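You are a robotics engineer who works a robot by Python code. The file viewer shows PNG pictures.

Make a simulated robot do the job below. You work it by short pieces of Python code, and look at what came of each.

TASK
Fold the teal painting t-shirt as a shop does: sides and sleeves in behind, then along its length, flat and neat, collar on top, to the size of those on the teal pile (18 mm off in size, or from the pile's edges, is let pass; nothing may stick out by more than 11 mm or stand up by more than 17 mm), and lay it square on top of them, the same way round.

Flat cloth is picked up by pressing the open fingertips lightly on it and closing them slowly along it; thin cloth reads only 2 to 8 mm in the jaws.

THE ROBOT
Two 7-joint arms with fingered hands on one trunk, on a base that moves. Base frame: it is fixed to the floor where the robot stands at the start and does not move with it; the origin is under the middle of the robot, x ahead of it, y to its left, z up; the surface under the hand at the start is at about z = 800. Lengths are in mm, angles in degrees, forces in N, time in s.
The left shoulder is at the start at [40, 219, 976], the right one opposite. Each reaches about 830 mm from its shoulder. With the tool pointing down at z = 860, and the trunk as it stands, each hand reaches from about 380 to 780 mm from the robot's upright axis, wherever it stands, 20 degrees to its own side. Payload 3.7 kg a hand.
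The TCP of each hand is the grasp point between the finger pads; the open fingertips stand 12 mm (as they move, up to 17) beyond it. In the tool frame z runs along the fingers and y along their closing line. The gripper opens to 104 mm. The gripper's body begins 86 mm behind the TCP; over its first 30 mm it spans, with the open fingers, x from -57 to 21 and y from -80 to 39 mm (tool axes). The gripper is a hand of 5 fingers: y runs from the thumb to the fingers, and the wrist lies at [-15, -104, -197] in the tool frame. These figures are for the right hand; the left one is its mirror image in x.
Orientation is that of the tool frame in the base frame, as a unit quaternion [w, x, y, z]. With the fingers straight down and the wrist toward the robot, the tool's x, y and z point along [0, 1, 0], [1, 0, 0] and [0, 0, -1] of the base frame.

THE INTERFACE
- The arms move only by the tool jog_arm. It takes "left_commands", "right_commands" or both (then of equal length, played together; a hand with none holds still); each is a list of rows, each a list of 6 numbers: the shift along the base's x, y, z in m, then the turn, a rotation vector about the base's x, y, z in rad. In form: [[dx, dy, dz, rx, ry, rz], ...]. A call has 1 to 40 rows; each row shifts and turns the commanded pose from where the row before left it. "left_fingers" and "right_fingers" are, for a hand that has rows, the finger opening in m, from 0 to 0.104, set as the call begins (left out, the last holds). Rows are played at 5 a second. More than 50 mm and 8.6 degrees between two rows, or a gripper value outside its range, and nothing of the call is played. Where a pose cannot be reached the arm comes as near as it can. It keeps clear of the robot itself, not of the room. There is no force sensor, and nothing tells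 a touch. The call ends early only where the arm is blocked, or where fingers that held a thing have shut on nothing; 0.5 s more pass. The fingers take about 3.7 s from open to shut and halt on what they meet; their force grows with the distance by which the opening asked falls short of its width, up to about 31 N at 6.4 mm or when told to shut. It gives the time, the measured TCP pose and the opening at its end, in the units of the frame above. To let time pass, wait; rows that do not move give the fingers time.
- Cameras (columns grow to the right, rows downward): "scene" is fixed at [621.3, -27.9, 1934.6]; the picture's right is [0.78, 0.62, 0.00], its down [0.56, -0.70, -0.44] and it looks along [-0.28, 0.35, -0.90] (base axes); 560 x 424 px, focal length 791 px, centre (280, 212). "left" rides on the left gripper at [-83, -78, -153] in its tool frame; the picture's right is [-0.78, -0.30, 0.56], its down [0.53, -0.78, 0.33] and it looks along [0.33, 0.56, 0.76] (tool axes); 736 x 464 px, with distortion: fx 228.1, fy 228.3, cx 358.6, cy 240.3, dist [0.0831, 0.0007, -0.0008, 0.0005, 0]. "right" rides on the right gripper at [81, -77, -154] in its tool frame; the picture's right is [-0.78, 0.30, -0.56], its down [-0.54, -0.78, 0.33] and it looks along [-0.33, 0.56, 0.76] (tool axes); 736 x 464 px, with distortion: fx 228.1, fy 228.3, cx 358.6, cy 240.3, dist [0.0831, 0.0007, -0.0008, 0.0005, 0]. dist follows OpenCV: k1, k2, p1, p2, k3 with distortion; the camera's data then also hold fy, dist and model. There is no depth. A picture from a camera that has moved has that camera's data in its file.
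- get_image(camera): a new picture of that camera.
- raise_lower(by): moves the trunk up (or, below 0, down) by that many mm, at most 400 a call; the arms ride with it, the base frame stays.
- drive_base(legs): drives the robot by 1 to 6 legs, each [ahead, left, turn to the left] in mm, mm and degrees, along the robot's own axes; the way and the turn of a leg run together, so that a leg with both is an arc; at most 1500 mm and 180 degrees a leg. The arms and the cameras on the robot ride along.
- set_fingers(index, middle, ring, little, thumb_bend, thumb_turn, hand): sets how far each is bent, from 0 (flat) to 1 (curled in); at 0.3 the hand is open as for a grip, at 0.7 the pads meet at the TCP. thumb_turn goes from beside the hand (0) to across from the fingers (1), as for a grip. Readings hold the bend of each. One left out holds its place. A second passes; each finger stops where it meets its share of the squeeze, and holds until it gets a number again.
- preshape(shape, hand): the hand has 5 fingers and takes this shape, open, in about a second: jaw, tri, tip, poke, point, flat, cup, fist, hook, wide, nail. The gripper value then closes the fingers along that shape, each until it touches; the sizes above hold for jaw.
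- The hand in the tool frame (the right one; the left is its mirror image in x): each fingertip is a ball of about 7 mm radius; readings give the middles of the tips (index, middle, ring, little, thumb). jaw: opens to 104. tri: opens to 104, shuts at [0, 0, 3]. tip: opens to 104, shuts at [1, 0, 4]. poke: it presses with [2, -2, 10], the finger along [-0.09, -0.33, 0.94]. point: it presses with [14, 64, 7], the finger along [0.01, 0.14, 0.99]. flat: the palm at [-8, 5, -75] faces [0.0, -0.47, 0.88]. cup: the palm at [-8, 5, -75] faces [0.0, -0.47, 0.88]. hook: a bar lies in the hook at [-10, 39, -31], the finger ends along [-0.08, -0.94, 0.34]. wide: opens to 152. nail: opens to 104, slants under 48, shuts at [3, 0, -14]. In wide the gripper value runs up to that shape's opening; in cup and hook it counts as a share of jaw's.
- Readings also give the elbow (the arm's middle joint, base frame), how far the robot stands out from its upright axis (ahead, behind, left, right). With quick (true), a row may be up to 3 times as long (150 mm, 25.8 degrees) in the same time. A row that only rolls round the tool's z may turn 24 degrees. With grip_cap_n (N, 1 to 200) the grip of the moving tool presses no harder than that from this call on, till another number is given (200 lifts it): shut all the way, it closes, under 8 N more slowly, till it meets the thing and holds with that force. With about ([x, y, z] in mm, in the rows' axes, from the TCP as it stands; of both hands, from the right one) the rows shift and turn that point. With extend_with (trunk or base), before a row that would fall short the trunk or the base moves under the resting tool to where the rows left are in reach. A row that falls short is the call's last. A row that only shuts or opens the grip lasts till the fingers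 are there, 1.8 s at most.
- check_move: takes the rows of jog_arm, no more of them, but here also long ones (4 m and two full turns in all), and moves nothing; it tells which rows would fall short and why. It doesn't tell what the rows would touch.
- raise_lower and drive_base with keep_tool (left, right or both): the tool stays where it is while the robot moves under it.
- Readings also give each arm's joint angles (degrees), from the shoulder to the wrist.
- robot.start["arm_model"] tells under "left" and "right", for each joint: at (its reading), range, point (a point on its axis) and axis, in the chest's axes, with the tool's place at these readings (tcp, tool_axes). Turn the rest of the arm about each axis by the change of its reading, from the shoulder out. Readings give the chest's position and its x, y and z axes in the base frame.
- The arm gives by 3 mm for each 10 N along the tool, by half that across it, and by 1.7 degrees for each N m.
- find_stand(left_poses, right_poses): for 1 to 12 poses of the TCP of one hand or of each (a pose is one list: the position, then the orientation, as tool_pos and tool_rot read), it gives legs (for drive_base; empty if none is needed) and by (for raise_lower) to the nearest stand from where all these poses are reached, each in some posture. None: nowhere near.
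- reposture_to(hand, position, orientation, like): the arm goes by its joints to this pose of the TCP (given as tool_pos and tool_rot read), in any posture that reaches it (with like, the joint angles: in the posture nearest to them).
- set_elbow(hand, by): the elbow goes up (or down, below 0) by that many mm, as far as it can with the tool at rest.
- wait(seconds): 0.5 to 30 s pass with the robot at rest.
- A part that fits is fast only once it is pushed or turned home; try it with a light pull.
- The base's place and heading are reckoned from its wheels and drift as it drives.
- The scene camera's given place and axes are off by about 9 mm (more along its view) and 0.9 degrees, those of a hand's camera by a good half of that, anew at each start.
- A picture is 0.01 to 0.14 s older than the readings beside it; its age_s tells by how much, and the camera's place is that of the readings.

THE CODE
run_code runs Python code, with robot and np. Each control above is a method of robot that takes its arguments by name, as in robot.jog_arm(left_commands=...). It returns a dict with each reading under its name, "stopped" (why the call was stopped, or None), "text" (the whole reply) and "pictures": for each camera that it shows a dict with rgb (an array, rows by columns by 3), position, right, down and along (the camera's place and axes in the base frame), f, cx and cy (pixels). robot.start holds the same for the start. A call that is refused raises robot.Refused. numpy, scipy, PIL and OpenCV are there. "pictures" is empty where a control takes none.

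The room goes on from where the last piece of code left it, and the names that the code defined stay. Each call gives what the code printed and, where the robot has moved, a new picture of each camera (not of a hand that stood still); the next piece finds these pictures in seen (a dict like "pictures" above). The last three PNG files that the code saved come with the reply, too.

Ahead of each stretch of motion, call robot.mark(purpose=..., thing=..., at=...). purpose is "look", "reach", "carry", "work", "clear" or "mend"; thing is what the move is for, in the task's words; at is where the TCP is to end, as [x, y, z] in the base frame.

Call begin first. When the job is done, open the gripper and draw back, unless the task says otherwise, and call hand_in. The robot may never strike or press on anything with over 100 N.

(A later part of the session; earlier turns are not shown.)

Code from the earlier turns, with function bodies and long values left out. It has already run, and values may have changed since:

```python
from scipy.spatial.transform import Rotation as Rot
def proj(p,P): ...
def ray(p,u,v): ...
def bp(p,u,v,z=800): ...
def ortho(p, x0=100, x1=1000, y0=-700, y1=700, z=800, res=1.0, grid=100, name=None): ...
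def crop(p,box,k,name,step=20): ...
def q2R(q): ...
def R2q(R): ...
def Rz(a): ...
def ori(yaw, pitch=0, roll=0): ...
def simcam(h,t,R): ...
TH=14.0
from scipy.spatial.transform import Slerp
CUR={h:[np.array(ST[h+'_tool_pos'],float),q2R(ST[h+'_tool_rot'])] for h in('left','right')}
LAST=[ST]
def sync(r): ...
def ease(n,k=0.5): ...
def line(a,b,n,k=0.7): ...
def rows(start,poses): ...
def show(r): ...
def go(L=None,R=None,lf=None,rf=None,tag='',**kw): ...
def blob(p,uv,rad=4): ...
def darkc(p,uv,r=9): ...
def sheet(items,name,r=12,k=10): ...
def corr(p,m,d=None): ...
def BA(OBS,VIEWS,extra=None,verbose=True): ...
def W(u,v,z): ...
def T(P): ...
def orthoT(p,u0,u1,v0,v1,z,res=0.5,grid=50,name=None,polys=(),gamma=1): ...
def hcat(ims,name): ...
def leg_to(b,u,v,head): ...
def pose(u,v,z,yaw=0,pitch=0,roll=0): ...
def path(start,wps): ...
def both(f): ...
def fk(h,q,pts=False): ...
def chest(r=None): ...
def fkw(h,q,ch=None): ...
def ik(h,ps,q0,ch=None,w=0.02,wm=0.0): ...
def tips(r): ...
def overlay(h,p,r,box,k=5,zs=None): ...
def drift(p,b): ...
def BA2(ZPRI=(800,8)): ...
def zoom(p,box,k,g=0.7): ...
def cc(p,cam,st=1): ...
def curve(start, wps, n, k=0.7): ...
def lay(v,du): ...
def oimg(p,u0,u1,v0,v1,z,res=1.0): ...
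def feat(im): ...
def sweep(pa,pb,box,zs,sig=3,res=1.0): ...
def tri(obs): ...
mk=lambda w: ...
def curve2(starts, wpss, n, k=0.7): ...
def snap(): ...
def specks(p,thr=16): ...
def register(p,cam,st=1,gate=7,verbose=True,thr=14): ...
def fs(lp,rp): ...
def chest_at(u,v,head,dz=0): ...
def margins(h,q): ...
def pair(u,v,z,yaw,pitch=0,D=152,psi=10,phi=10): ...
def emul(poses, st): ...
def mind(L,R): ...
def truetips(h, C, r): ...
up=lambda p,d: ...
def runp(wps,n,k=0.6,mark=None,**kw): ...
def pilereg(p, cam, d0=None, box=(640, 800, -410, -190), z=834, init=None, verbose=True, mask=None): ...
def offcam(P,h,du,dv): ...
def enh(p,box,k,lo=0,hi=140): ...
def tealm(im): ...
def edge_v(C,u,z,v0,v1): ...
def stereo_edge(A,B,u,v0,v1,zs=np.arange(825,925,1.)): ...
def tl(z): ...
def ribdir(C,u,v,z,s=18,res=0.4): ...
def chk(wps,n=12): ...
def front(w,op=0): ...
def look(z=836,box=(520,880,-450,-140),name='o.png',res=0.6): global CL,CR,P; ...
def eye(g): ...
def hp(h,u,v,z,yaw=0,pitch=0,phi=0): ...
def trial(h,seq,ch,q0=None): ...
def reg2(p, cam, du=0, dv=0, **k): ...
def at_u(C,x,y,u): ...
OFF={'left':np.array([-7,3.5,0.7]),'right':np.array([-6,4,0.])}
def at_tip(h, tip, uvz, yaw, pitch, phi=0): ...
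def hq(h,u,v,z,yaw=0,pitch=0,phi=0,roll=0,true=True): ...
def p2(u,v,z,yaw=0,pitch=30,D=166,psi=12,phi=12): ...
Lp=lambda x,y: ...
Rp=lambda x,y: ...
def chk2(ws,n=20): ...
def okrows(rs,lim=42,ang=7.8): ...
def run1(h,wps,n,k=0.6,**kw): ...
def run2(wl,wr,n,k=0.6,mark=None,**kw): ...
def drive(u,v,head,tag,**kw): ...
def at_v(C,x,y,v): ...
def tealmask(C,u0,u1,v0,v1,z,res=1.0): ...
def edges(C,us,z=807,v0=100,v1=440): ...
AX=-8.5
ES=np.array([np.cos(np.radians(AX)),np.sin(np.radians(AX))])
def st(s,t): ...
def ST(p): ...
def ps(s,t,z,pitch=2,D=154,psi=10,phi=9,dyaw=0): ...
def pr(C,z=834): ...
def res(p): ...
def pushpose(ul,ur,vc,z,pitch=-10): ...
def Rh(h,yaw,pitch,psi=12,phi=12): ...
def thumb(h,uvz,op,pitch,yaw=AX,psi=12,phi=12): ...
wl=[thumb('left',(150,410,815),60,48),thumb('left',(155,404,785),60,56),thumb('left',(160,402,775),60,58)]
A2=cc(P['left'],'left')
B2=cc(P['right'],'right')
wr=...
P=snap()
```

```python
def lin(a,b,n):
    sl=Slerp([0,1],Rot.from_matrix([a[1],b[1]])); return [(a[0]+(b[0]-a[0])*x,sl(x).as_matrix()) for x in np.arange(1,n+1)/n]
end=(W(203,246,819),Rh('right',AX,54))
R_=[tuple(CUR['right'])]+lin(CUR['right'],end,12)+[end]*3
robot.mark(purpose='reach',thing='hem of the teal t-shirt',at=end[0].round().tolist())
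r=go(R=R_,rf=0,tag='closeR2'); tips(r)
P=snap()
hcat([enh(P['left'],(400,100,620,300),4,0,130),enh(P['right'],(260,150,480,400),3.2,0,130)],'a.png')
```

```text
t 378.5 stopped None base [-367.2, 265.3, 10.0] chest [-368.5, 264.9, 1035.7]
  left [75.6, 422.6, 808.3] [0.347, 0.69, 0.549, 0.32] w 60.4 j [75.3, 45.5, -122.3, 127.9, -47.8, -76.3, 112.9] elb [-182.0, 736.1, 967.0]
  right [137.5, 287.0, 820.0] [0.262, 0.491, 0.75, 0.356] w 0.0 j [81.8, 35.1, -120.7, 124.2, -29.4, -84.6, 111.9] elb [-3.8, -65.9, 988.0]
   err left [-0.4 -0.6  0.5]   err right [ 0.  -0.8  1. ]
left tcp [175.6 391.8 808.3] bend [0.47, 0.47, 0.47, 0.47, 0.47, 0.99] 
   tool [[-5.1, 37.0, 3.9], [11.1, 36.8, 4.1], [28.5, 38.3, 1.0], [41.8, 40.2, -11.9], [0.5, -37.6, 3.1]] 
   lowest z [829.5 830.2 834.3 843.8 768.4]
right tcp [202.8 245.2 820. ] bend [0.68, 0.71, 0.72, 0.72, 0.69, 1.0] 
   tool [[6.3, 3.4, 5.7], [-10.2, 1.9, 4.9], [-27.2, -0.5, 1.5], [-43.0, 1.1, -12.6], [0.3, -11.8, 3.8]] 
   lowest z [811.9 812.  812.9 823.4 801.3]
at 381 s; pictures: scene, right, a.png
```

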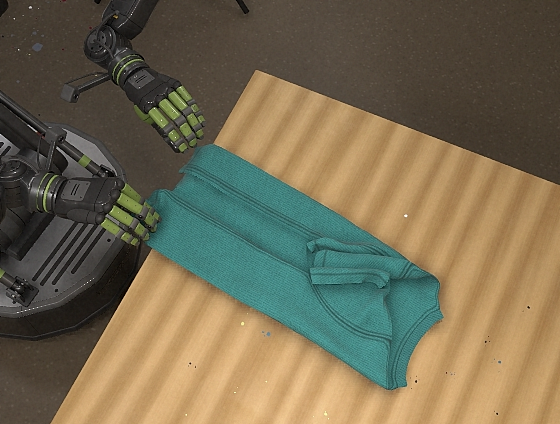

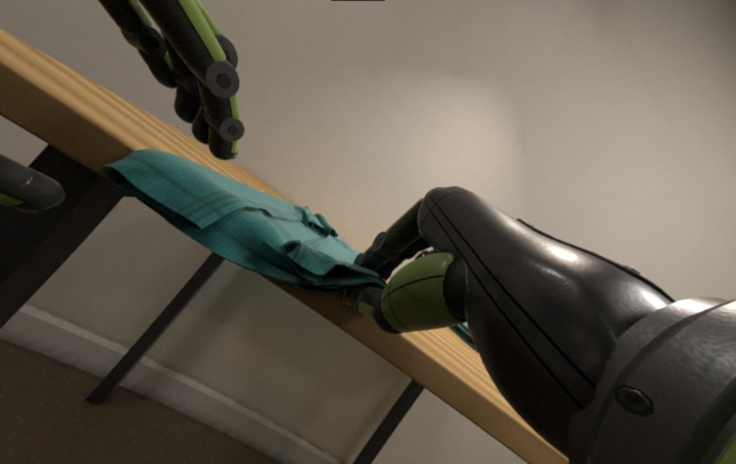

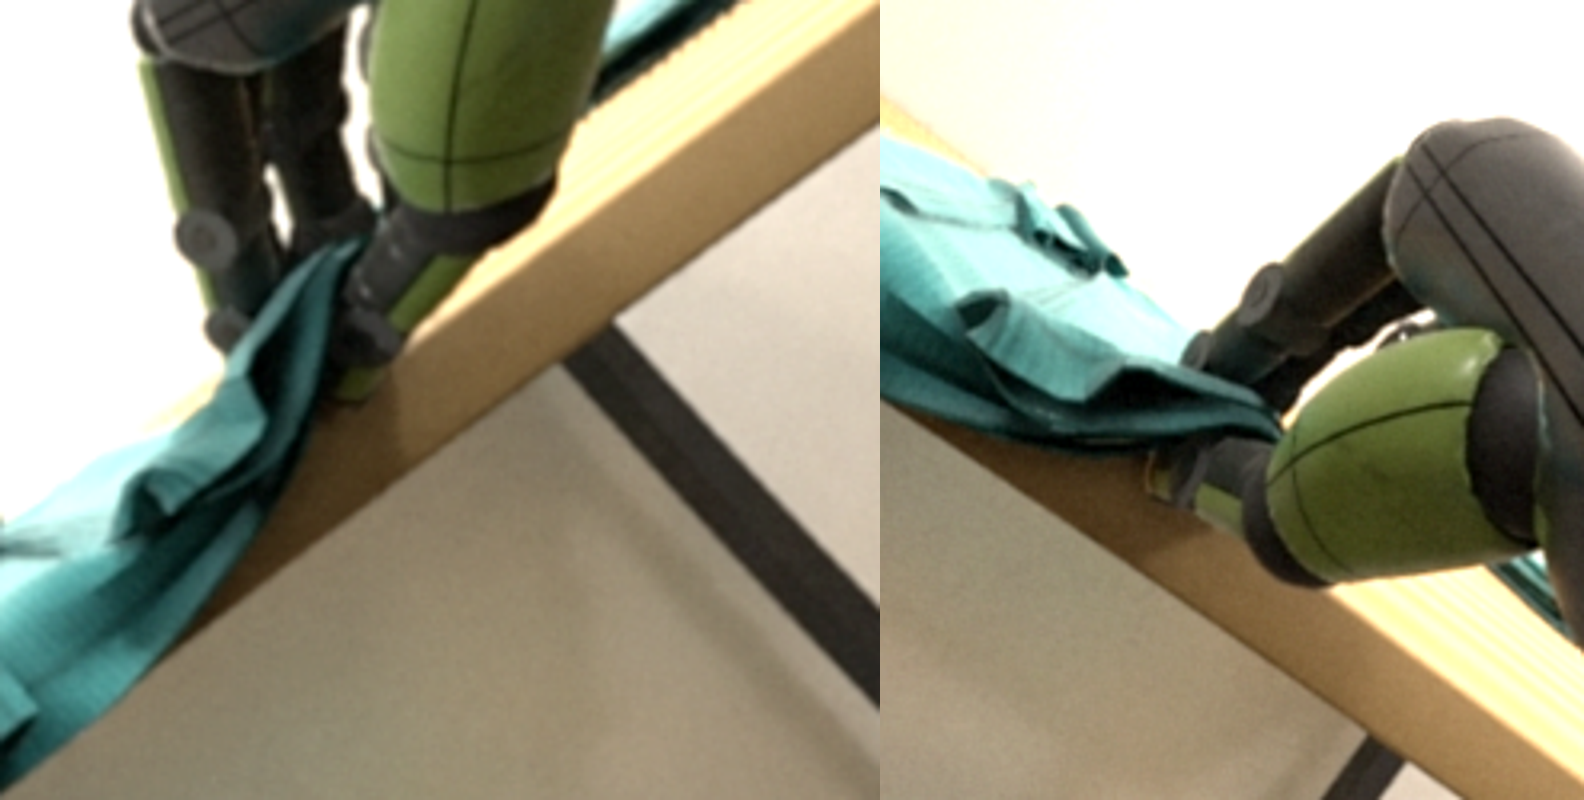

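```python
S=cc(P['scene'],'scene')
orthoT(S,130,720,120,470,807,res=0.6,gamma=0.7).save('c.png')
crop(P['left'],(320,230,480,340),6,'a.png'); crop(P['right'],(80,130,280,280),5,'b.png')
A2=cc(P['left'],'left'); B2=cc(P['right'],'right')
```

```text
at 381 s; pictures: c.png, a.png, b.png
```

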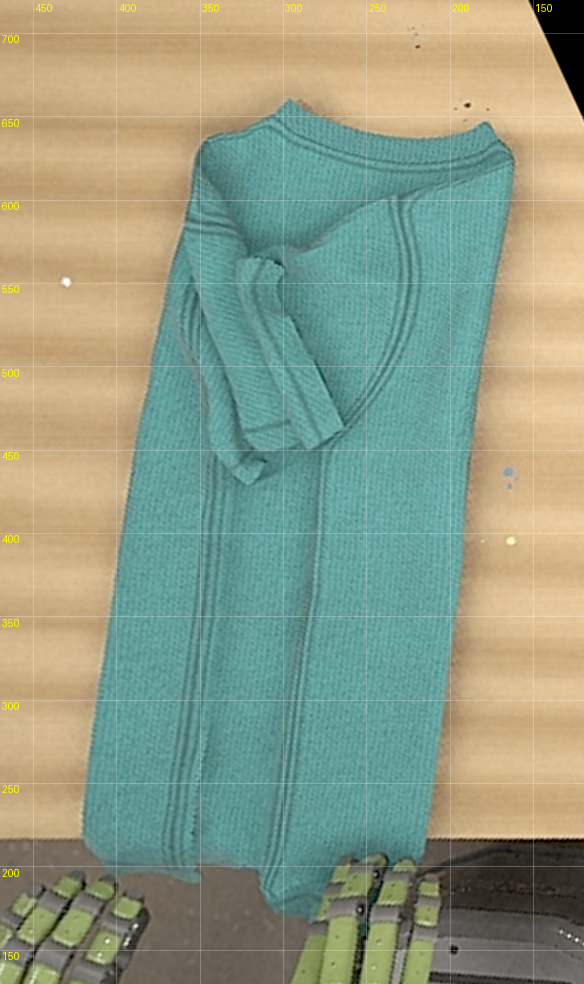

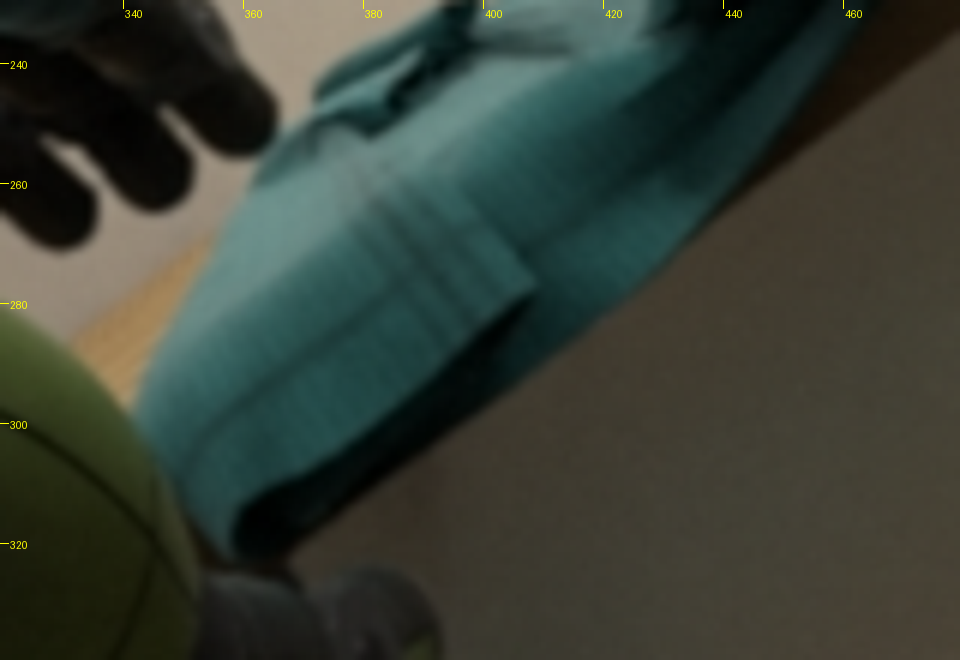

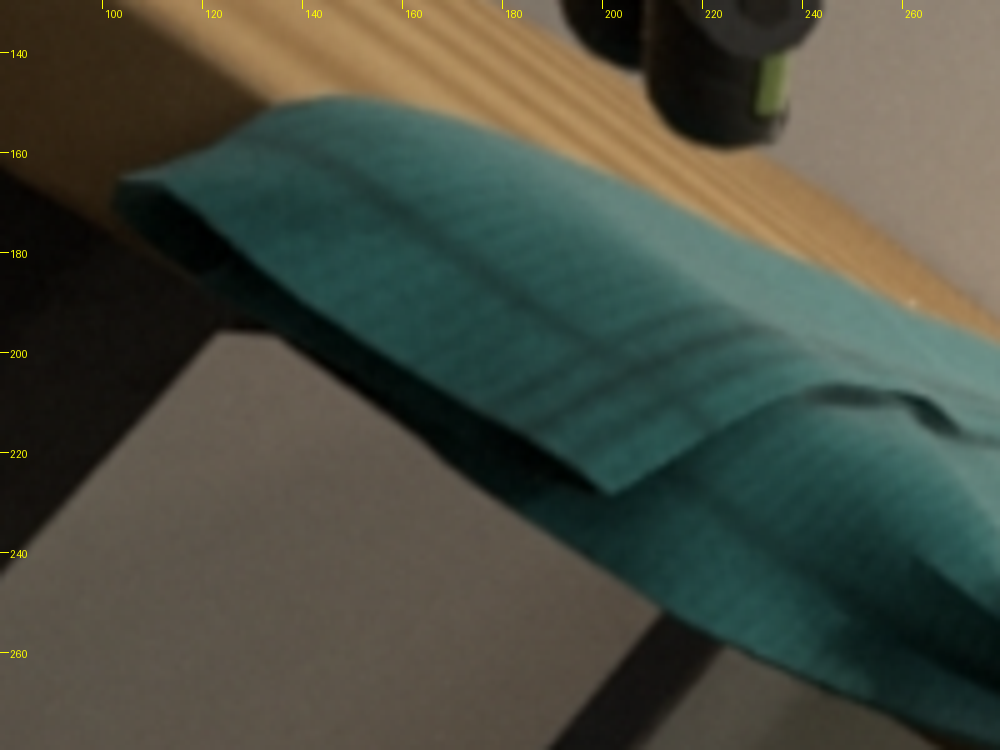

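```python
print(tri([(A2,(358,321)),(B2,(103,167))])); print(tri([(A2,(409,277)),(B2,(202,228))]))
for x,y in [(368,322),(375,317),(385,310),(400,298)]:
    best=None
    for s_ in np.linspace(0,1,60):
        q=np.array([112,179])+s_*np.array([212-112,252-179]); Pt,e=tri([(A2,(x,y)),(B2,q)]); n=np.abs(e).sum()
        if best is None or n<best[0]: best=(n,Pt,q)
    print((x,y),best)
```

```text
(array([209.9, 416.3, 783.5]), [array([-1.8, -1.8]), array([-2.3,  3.3])])
(array([200.5, 352.7, 787.4]), [array([-1.2, -0.9]), array([-1. ,  1.8])])
(368, 322) (np.float64(0.1), array([257.1, 412.6, 762.9]), array([145.89830508, 203.74576271]))
(375, 317) (np.float64(0.1), array([253.6, 402.6, 763.2]), array([156.06779661, 211.16949153]))
(385, 310) (np.float64(0.30000000000000004), array([247.8, 388.7, 764. ]), array([169.62711864, 221.06779661]))
(400, 298) (np.float64(0.0), array([234.6, 368.1, 767.4]), array([188.27118644, 234.6779661 ]))
at 381 s; pictures: none, as the robot has not moved
```

```python
crop(P['scene'],(150,125,240,215),10,'a.png',step=10)
for q in [(190,352,787),(200,352,787),(200,416,783),(209,416,783),(205,393,778),(215,420,802)]:
    print(q,proj(S,W(*q)).round(1),proj(A2,W(*q)).round(1),proj(B2,W(*q)).round(1))
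```

```text
(190, 352, 787) [179.5 176.5] [411.7 276.7] [192.7 232.4]
(200, 352, 787) [184.9 178.7] [408.8 276. ] [201.3 231. ]
(200, 416, 783) [203.  149.5] [357.  322.1] [ 83.2 167.9]
(209, 416, 783) [207.8 151.4] [356.7 319.7] [ 99.2 170.8]
(205, 393, 778) [199.6 162.9] [379.5 309.8] [130.6 201.8]
(215, 420, 802) [211.3 144.9] [341.7 304.7] [121.  144.6]
at 381 s; pictures: a.png
```

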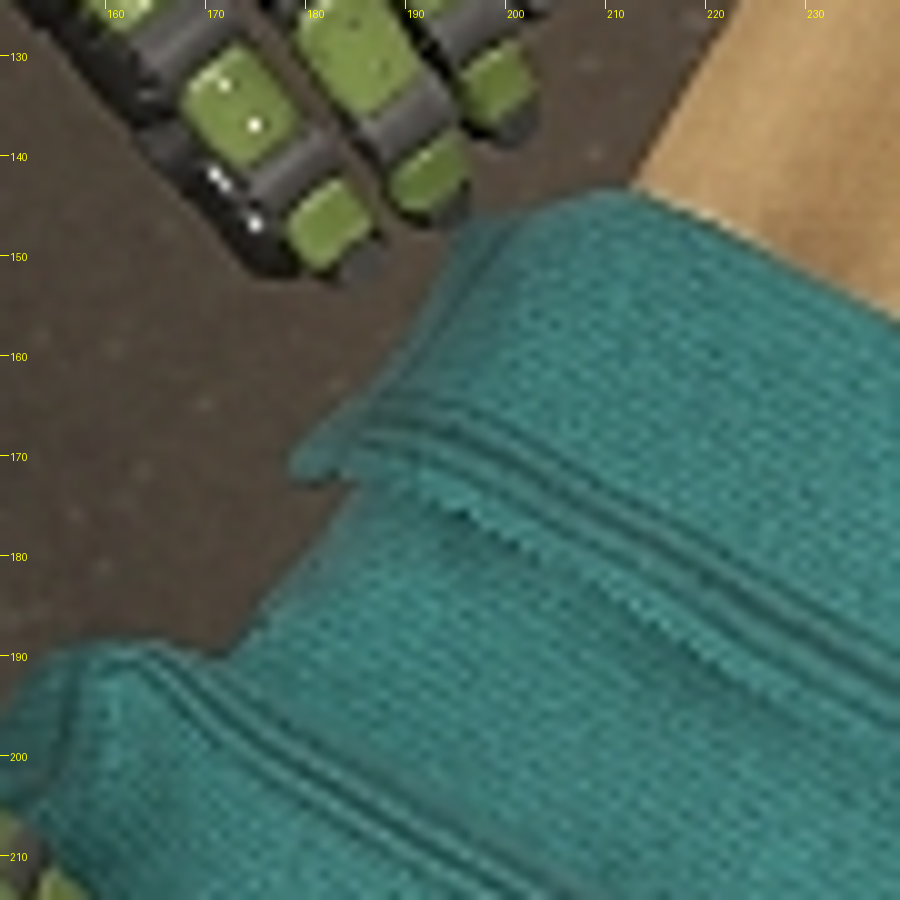

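```python
print(tri([(S,(178.5,172)),(A2,(409,277))]),tri([(S,(196,146)),(A2,(358,321))]))
wl=[thumb('left',(180,397,760),60,58),thumb('left',(200,395,757),60,58),thumb('left',(215,394,758),60,58),thumb('left',(206,394,768),60,58),thumb('left',(201,394,779),60,58),thumb('left',(199,394,790),60,55)]
r=run1('left',wl,13,mark=('reach','hem of the teal t-shirt'),tag='scoopL3')
P=snap()
hcat([enh(P['left'],(260,170,480,400),3.5,0,130),enh(P['right'],(60,60,290,290),3.5,0,130)],'a.png')
```

```text
(array([185.5, 356.2, 789.7]), [array([-0.5,  0.6]), array([-1.5,  0.4])]) (array([187.7, 414.3, 786.4]), [array([-0.2,  0.5]), array([-1.2,  0.2])])
t 386.3 stopped None base [-367.2, 265.3, 10.0] chest [-368.2, 265.1, 1036.2]
  left [117.3, 425.0, 822.4] [0.332, 0.698, 0.559, 0.301] w 60.4 j [80.0, 44.7, -118.2, 123.9, -38.0, -68.4, 113.2] elb [-173.1, 734.0, 986.2]
  right [137.5, 287.0, 820.0] [0.262, 0.491, 0.75, 0.356] w 0.0 j [81.8, 35.1, -120.8, 124.2, -29.4, -84.6, 111.9] elb [-3.8, -65.9, 988.0]
   err left [-0.1 -0.   0.6]   err right [ 0.  -0.8  1. ]
left tcp [216.6 384.  822.4] bend [0.47, 0.47, 0.47, 0.47, 0.47, 0.99] 
   tool [[-5.1, 37.0, 3.9], [11.1, 36.8, 4.1], [28.5, 38.3, 1.0], [41.8, 40.2, -11.9], [0.5, -37.6, 3.1]] 
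   lowest z [842.4 842.9 846.8 856.7 783.5]
right tcp [202.8 245.2 820. ] bend [0.69, 0.71, 0.72, 0.72, 0.69, 1.0] 
   tool [[6.3, 3.4, 5.7], [-10.2, 1.9, 4.9], [-27.2, -0.5, 1.5], [-43.0, 1.1, -12.6], [0.3, -11.8, 3.8]] 
   lowest z [811.9 812.  812.9 823.4 801.3]
at 388 s; pictures: scene, left, a.png
```

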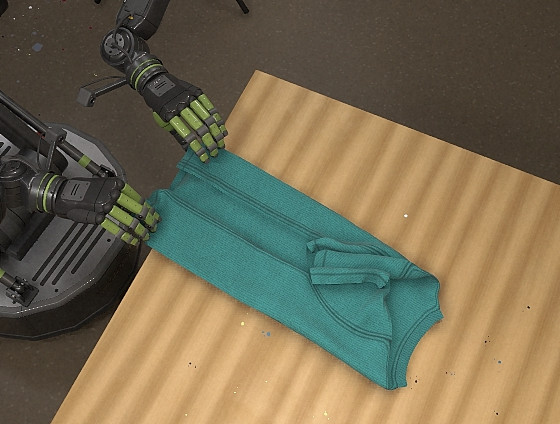

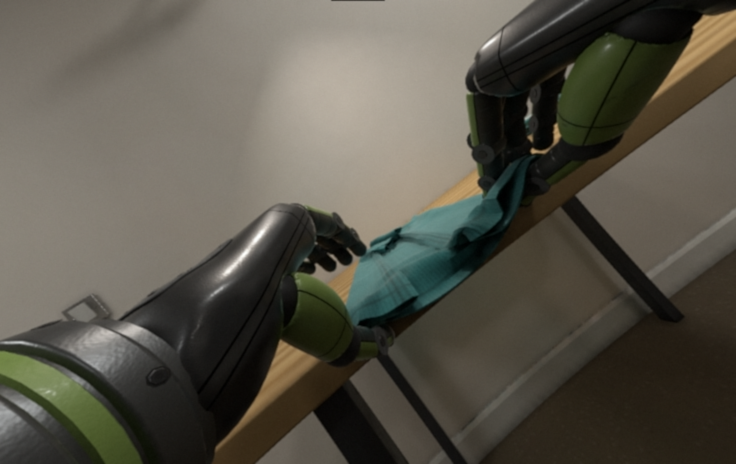

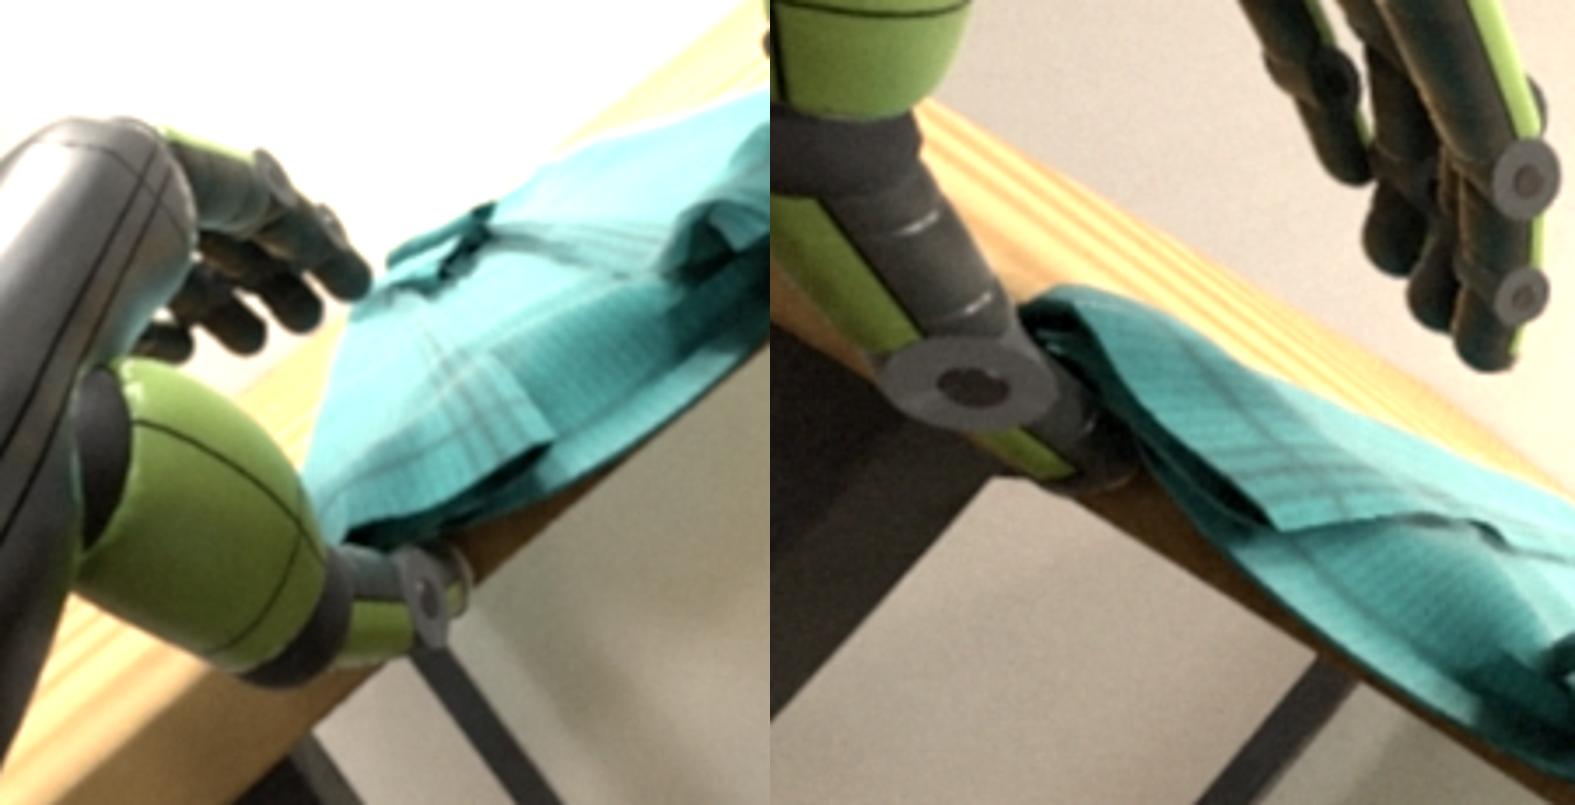

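```python
end=(W(212,393,822),Rh('left',AX,54))
L_=lin(CUR['left'],end,5)+[end]*6
robot.mark(purpose='reach',thing='hem of the teal t-shirt',at=end[0].round().tolist())
r=go(L=L_,lf=0,tag='closeL3'); tips(r)
P=snap(); S=cc(P['scene'],'scene')
hcat([enh(P['left'],(260,130,600,400),2.6,0,130),enh(P['right'],(100,60,440,330),2.6,0,130)],'a.png')
orthoT(S,130,720,120,470,807,res=0.6,gamma=0.7).save('c.png')
edges(S,[260,300,350,400,450,500,550,600,620])
```

```text
t 390.8 stopped None base [-367.2, 265.3, 10.0] chest [-368.3, 264.8, 1035.4]
  left [110.2, 432.4, 822.0] [0.328, 0.699, 0.562, 0.296] w 0.0 j [81.2, 46.4, -119.5, 125.5, -37.9, -68.1, 113.6] elb [-180.1, 740.0, 990.9]
  right [137.5, 287.1, 820.0] [0.262, 0.491, 0.75, 0.356] w 0.0 j [81.9, 35.1, -120.7, 124.3, -29.3, -84.6, 111.8] elb [-4.0, -66.9, 988.1]
   err left [-0.4 -0.2  0. ]   err right [ 0.  -0.7  1. ]
left tcp [211.5 392.9 822. ] bend [0.7, 0.7, 0.71, 0.71, 0.7, 1.0] 
   tool [[-6.9, 4.6, 5.7], [11.6, 3.3, 5.2], [28.0, 0.4, 0.7], [42.5, 2.6, -12.1], [0.2, -12.5, 4.6]] 
   lowest z [814.9 815.  816.2 826.4 802.3]
right tcp [202.9 245.3 820. ] bend [0.69, 0.71, 0.72, 0.72, 0.69, 1.0] 
   tool [[6.3, 3.4, 5.7], [-10.2, 1.9, 4.9], [-27.2, -0.5, 1.5], [-43.0, 1.1, -12.6], [0.3, -11.8, 3.8]] 
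   lowest z [811.9 812.  812.9 823.4 801.3]
260 left 414 right 208 w 206
300 left 410 right 203 w 207
350 left 404 right 197 w 207
400 left 396 right 192 w 204
450 left 389 right 188 w 201
500 left 379 right 182 w 197
550 left 369 right 173 w 196
600 left 356 right 164 w 192
620 left 353 right 162 w 191
at 392 s; pictures: scene, left, a.png, c.png
```

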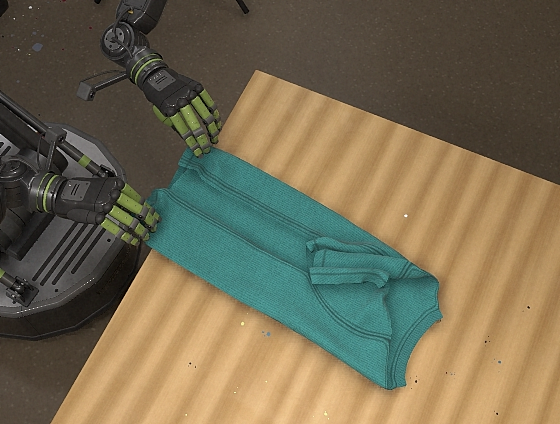

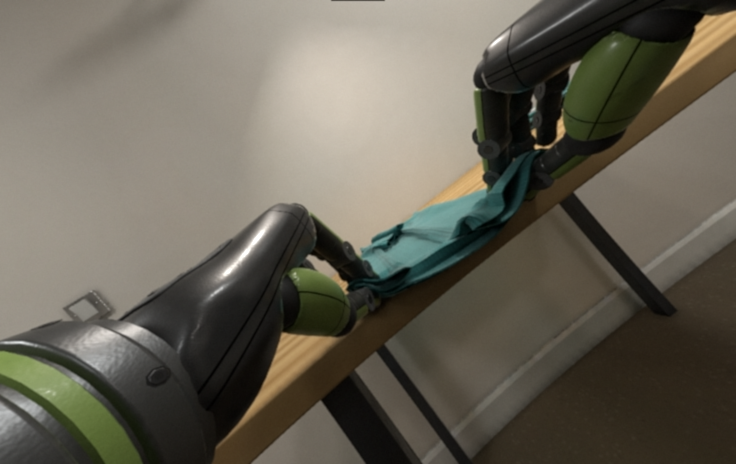

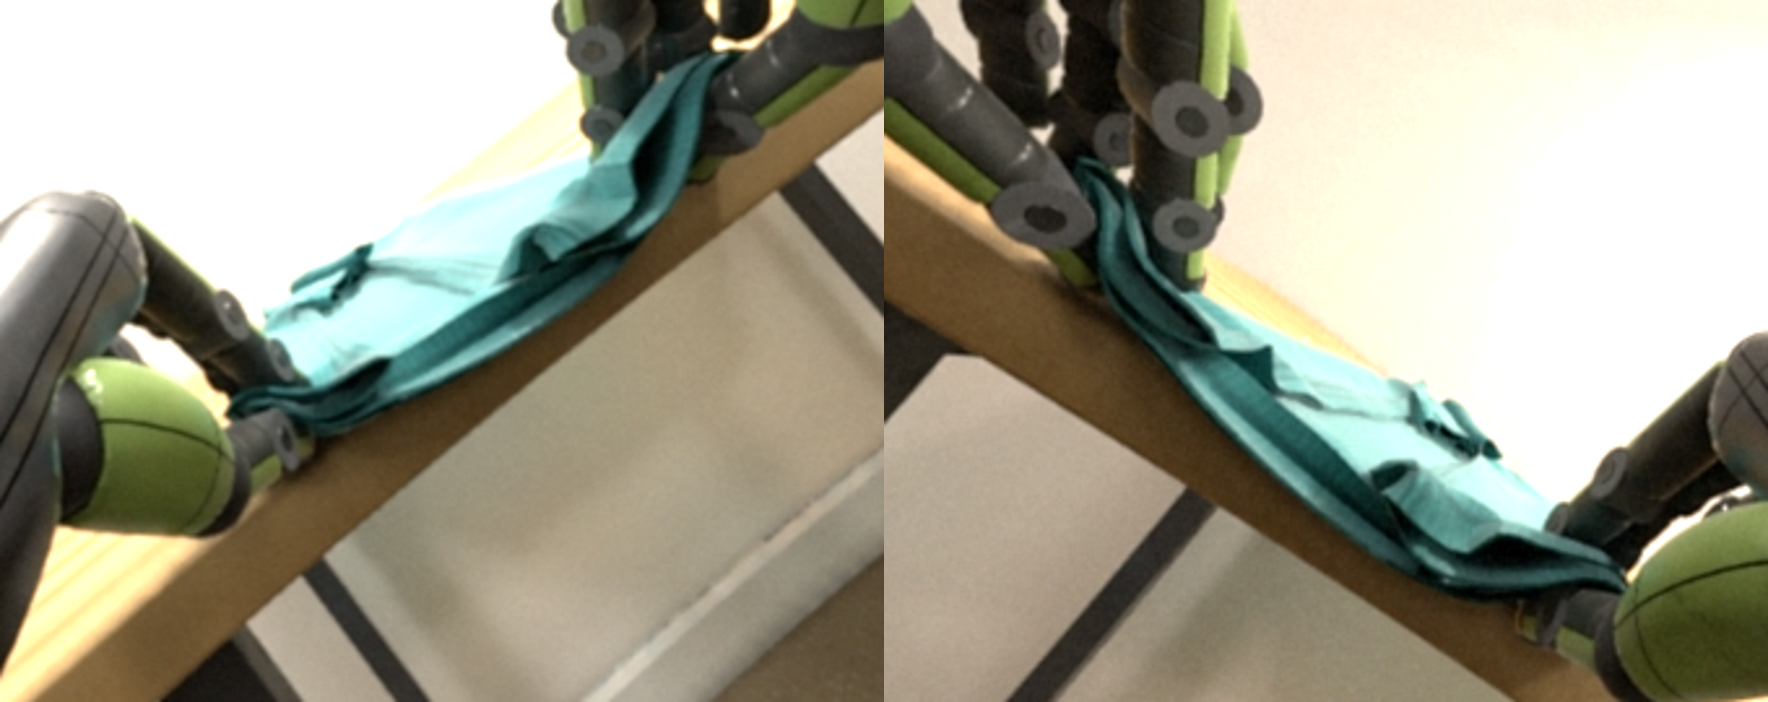

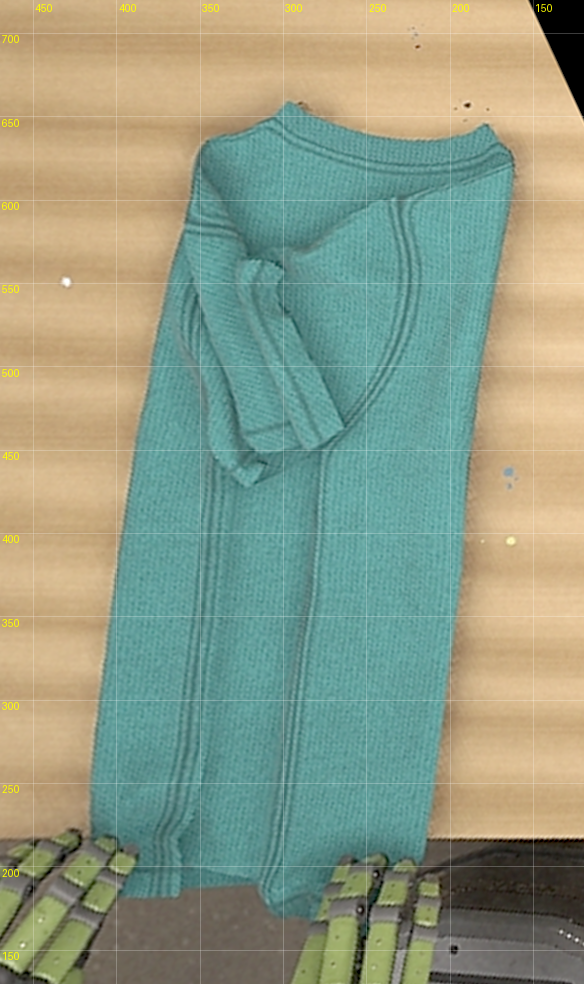

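```python
O=np.array([652.5,237.5])
def two(sl,tl,zl,sr,tr,zr,pitch,psi=12,phi=12,true=True):
    out=[]
    for h,s_,t_,z_ in (('left',sl,tl,zl),('right',sr,tr,zr)):
        u,v=st(s_,t_); out.append((W(*(np.array([u,v,z_])-(OFF[h] if true else 0))),Rh(h,AX,pitch,psi,phi)))
    return out
print(ST(T(CUR['left'][0])),ST(T(CUR['right'][0])))
ws=[two(-455,90,862,-444,-55,858,46),two(-420,89,915,-414,-55,905,28),two(-385,88,931,-385,-55,919,14)]
ch=chest()
for i,h in enumerate(('left','right')): trial(h,[w[i] for w in ws],ch)
r=run2([w[0] for w in ws],[w[1] for w in ws],13,mark=('work','hem of the teal t-shirt'),tag='hemup')
P=snap(); S=cc(P['scene'],'scene')
hcat([enh(P['left'],(0,0,736,464),1.2,0,170),enh(P['right'],(0,0,736,464),1.2,0,170)],'a.png')
```

```text
[-458.6   88.7] [-445.8  -58. ]
left  err 0.0 q [  92.   49. -117.  130.  -17.  -61.  109.] min margin 14.0 elbow [   3.  768. 1037.] wrist [ 32. 497. 929.]
left  err 0.0 q [ 114.   44. -118.  120.   29.  -44.   95.] min margin 24.0 elbow [1.000e+00 7.500e+02 1.125e+03] wrist [  96.  486. 1040.]
left  err 0.0 q [ 117.   38. -115.  102.   68.  -39.   67.] min margin 32.0 elbow [  14.  720. 1146.] wrist [ 166.  475. 1093.]
right  err 0.0 q [  90.   37. -115.  128.  -11.  -79.  108.] min margin 16.0 elbow [ -20.  -74. 1026.] wrist [ -0. 201. 925.]
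right  err 0.0 q [ 103.   39. -106.  121.   27.  -63.   96.] min margin 23.0 elbow [ -32.  -81. 1088.] wrist [  59.  192. 1030.]
right  err 0.0 q [ 106.   36. -102.  106.   56.  -56.   78.] min margin 38.0 elbow [ -26.  -69. 1105.] wrist [ 123.  183. 1081.]
t 395.0 stopped None base [-367.2, 265.3, 10.0] chest [-367.6, 264.7, 1035.2]
  left [186.1, 437.0, 931.9] [0.142, 0.746, 0.65, 0.021] w 0.0 j [122.6, 34.9, -123.0, 102.2, 69.2, -34.2, 70.8] elb [-165.0, 692.0, 1172.1]
  right [200.3, 294.3, 920.6] [0.01, 0.575, 0.806, 0.142] w 0.0 j [110.7, 36.1, -107.3, 106.4, 56.6, -53.1, 80.7] elb [-16.1, -70.9, 1124.9]
   err left [-0.3 -0.5  0.9]   err right [-0.8 -1.1  1.6]
left tcp [286.3 379.  931.9] bend [0.69, 0.7, 0.72, 0.72, 0.7, 1.0] 
   tool [[-7.5, 3.5, 4.8], [6.8, 4.2, 4.7], [27.8, -0.2, 0.0], [43.6, 2.0, -11.4], [-0.4, -9.5, 3.3]] 
   lowest z [922.3 920.4 920.6 929.6 919.5]
right tcp [265.5 237.1 920.6] bend [0.69, 0.71, 0.72, 0.72, 0.69, 1.0] 
   tool [[6.3, 3.4, 5.7], [-10.2, 1.9, 4.9], [-27.2, -0.5, 1.5], [-43.0, 1.1, -12.6], [0.7, -10.7, 4.5]] 
   lowest z [909.9 907.9 908.  919.6 906.8]
at 395 s; pictures: scene, right, left, a.png
```

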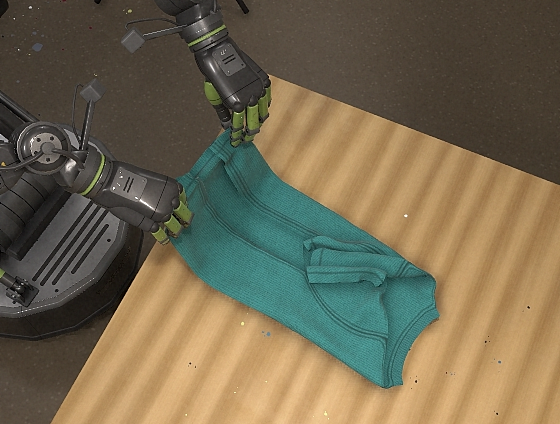

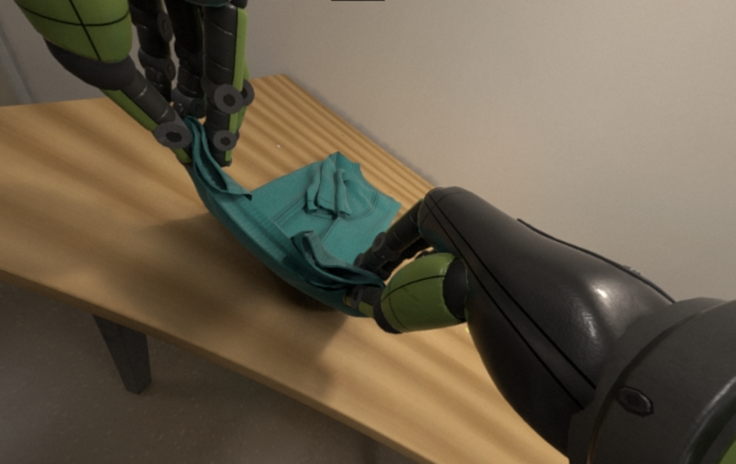

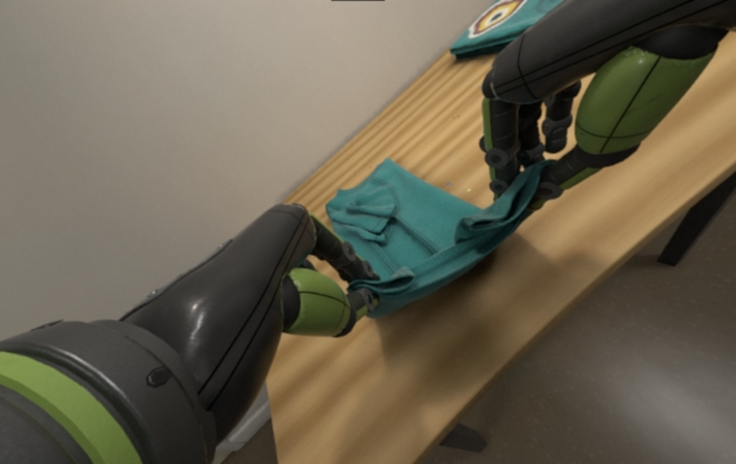

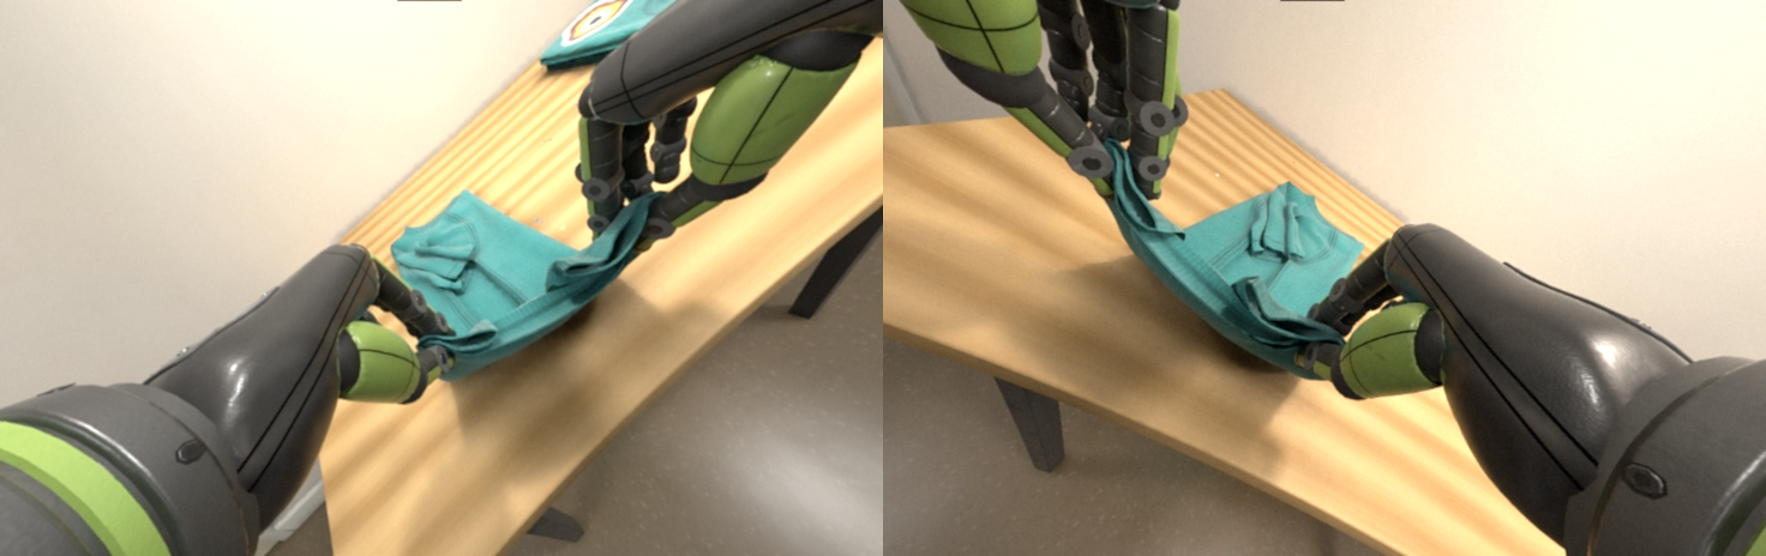

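```python
b=LAST[0]['robot x, y, heading']; B0=T([b[0],b[1],0])[:2]; tgt=B0+235*ES; print(B0,tgt)
robot.mark(purpose='work',thing='hem of the teal t-shirt',at=(CUR['right'][0]+W(*(235*ES),0)).round().tolist())
r=drive(tgt[0],tgt[1],b[2]-TH,'drive12'); tips(r)
P=snap(); S=cc(P['scene'],'scene')
hcat([enh(P['left'],(0,0,736,464),1.2,0,170),enh(P['right'],(0,0,736,464),1.2,0,170)],'a.png')
orthoT(S,300,720,120,470,807,res=0.55,gamma=0.7).save('c.png')
CL=reg2(P['left'],'left',-2,3); CR=reg2(P['right'],'right',-2,3)
```

```text
[-292.11071179  346.25317625] [-59.6919839  311.51796463]
t 397.6 stopped None base [-135.5, 282.7, 9.5] chest [-132.5, 286.0, 1035.3]
  left [421.2, 457.8, 931.2] [0.142, 0.746, 0.65, 0.021] w 0.0 j [122.6, 34.9, -123.0, 102.3, 69.0, -34.2, 70.9] elb [70.0, 712.9, 1172.2]
  right [435.0, 315.3, 920.2] [0.007, 0.575, 0.806, 0.141] w 0.0 j [110.7, 36.1, -107.2, 106.3, 57.0, -53.0, 80.4] elb [219.1, -51.1, 1125.1]
[519. 342. 931.] [498. 201. 920.]
left tcp [519.4 342.3 931.2] bend [0.69, 0.7, 0.72, 0.72, 0.7, 1.0] 
   tool [[-7.5, 3.5, 4.8], [6.8, 4.2, 4.7], [27.8, -0.2, 0.0], [43.6, 2.0, -11.4], [-0.4, -9.5, 3.3]] 
   lowest z [921.6 919.7 919.9 928.9 918.8]
right tcp [498.4 200.7 920.2] bend [0.69, 0.71, 0.72, 0.72, 0.69, 1.0] 
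   tool [[6.3, 3.4, 5.7], [-10.2, 1.9, 4.9], [-27.2, -0.5, 1.5], [-43.0, 1.1, -12.6], [0.7, -10.7, 4.5]] 
   lowest z [909.5 907.4 907.5 919.1 906.5]
left 10 d(uvz) [ 0.9 -1.1 -0.1] rot [-0.05 -0.   -0.32] rms 0.73
right 9 d(uvz) [-0.1 -0.4 -0.4] rot [-0.01 -0.    0.55] rms 0.55
at 398 s; pictures: scene, right, left, a.png, c.png
```

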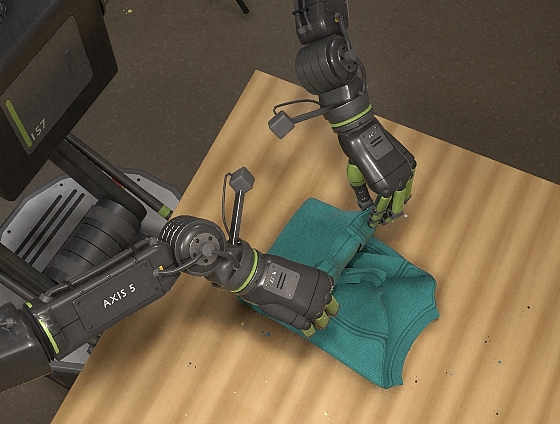

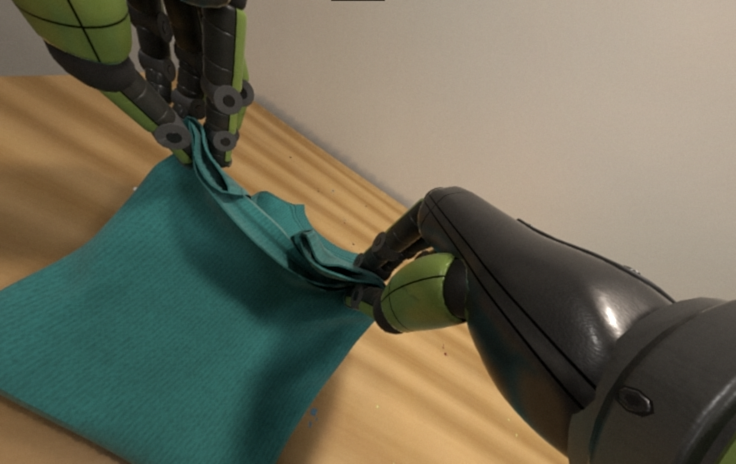

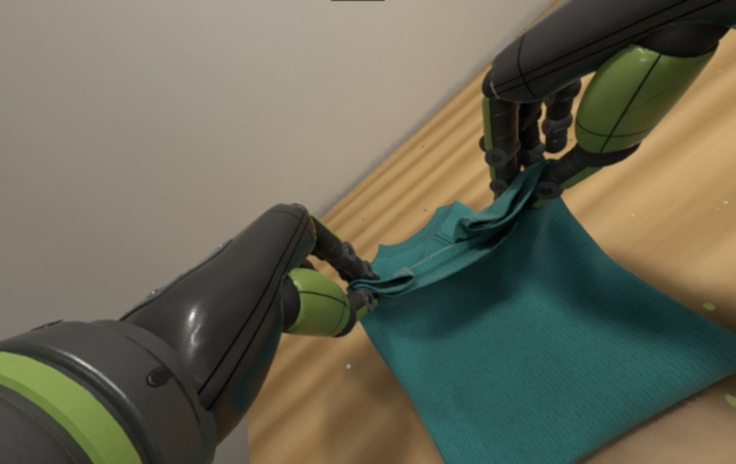

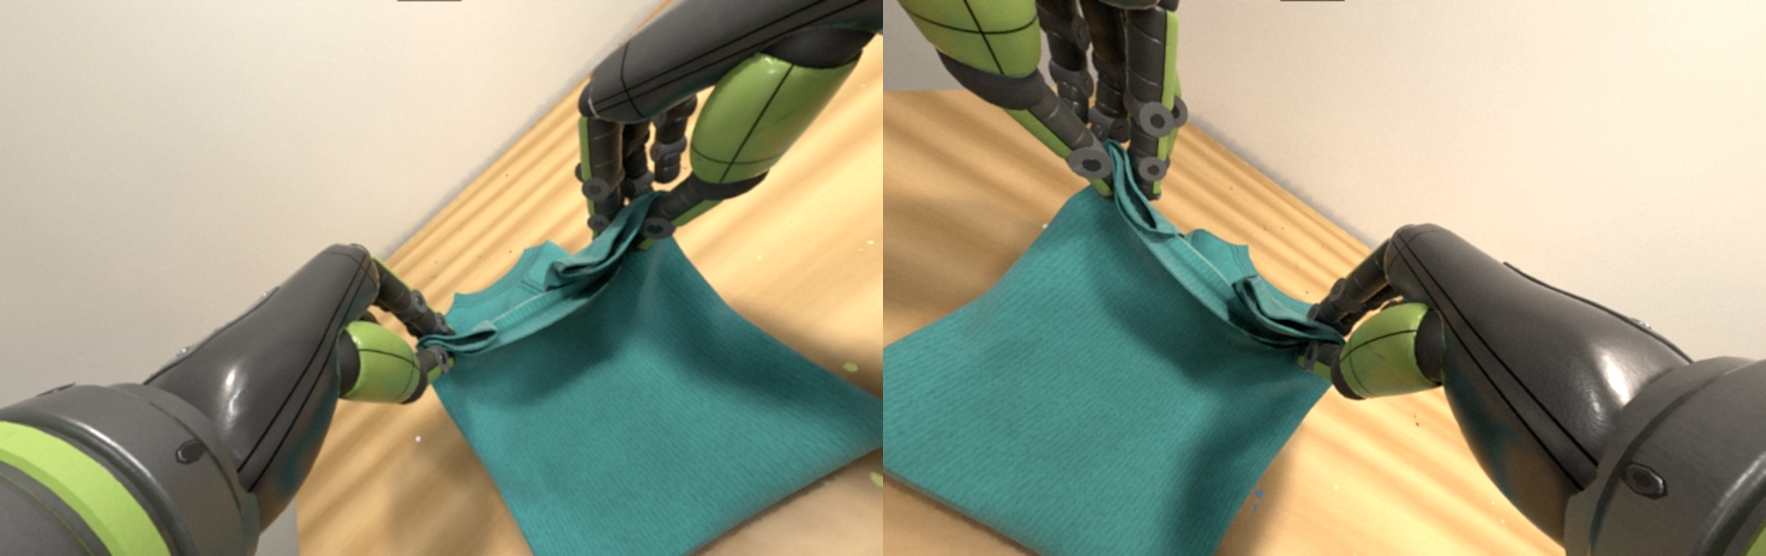

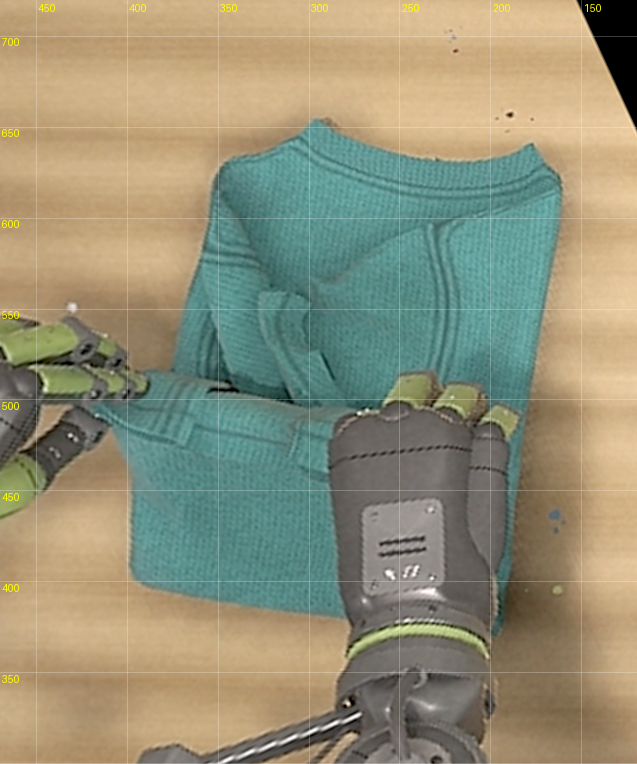

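```python
O=np.array([648.5,237.0])
ws=[two(-112,88,931,-122,-57,921,8),two(-86,89,896,-98,-58,890,3),two(-69,89,864,-82,-58,862,-2),two(-65,89,852,-78,-58,852,-3)]
r=run2([w[0] for w in ws],[w[1] for w in ws],14,mark=('work','hem of the teal t-shirt'),tag='hemover')
P=snap(); S=cc(P['scene'],'scene')
hcat([enh(P['left'],(0,0,736,464),1.2,0,170),enh(P['right'],(0,0,736,464),1.2,0,170)],'a.png')
orthoT(S,300,720,120,470,812,res=0.55,gamma=0.7).save('c.png')
```

```text
t 401.7 stopped None base [-135.5, 282.7, 9.5] chest [-131.7, 286.3, 1035.1]
  left [500.4, 468.6, 852.1] [0.054, 0.739, 0.664, -0.098] w 0.0 j [103.0, 20.9, -113.8, 62.5, 106.5, -43.3, 27.2] elb [145.0, 653.0, 1095.9]
  right [503.3, 320.9, 852.2] [-0.104, 0.591, 0.799, 0.045] w 0.0 j [100.5, 25.6, -105.6, 74.0, 85.8, -49.0, 50.1] elb [247.9, 7.1, 1083.9]
   err left [-0.7  0.9  0.1]   err right [0.1 0.5 0.2]
left tcp [598.9 333.6 852.1] bend [0.69, 0.7, 0.72, 0.72, 0.7, 1.0] 
   tool [[-7.5, 3.5, 4.8], [6.8, 4.2, 4.7], [27.8, -0.2, 0.0], [43.6, 2.0, -11.4], [-0.4, -9.5, 3.3]] 
   lowest z [841.9 838.8 839.1 846.7 842.4]
right tcp [566.  189.6 852.2] bend [0.69, 0.71, 0.72, 0.72, 0.69, 1.0] 
   tool [[6.3, 3.4, 5.7], [-10.2, 1.9, 4.9], [-27.2, -0.5, 1.5], [-43.0, 1.1, -12.6], [0.7, -10.7, 4.5]] 
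   lowest z [840.9 838.1 837.8 848.  841.5]
at 403 s; pictures: scene, right, left, a.png, c.png
```

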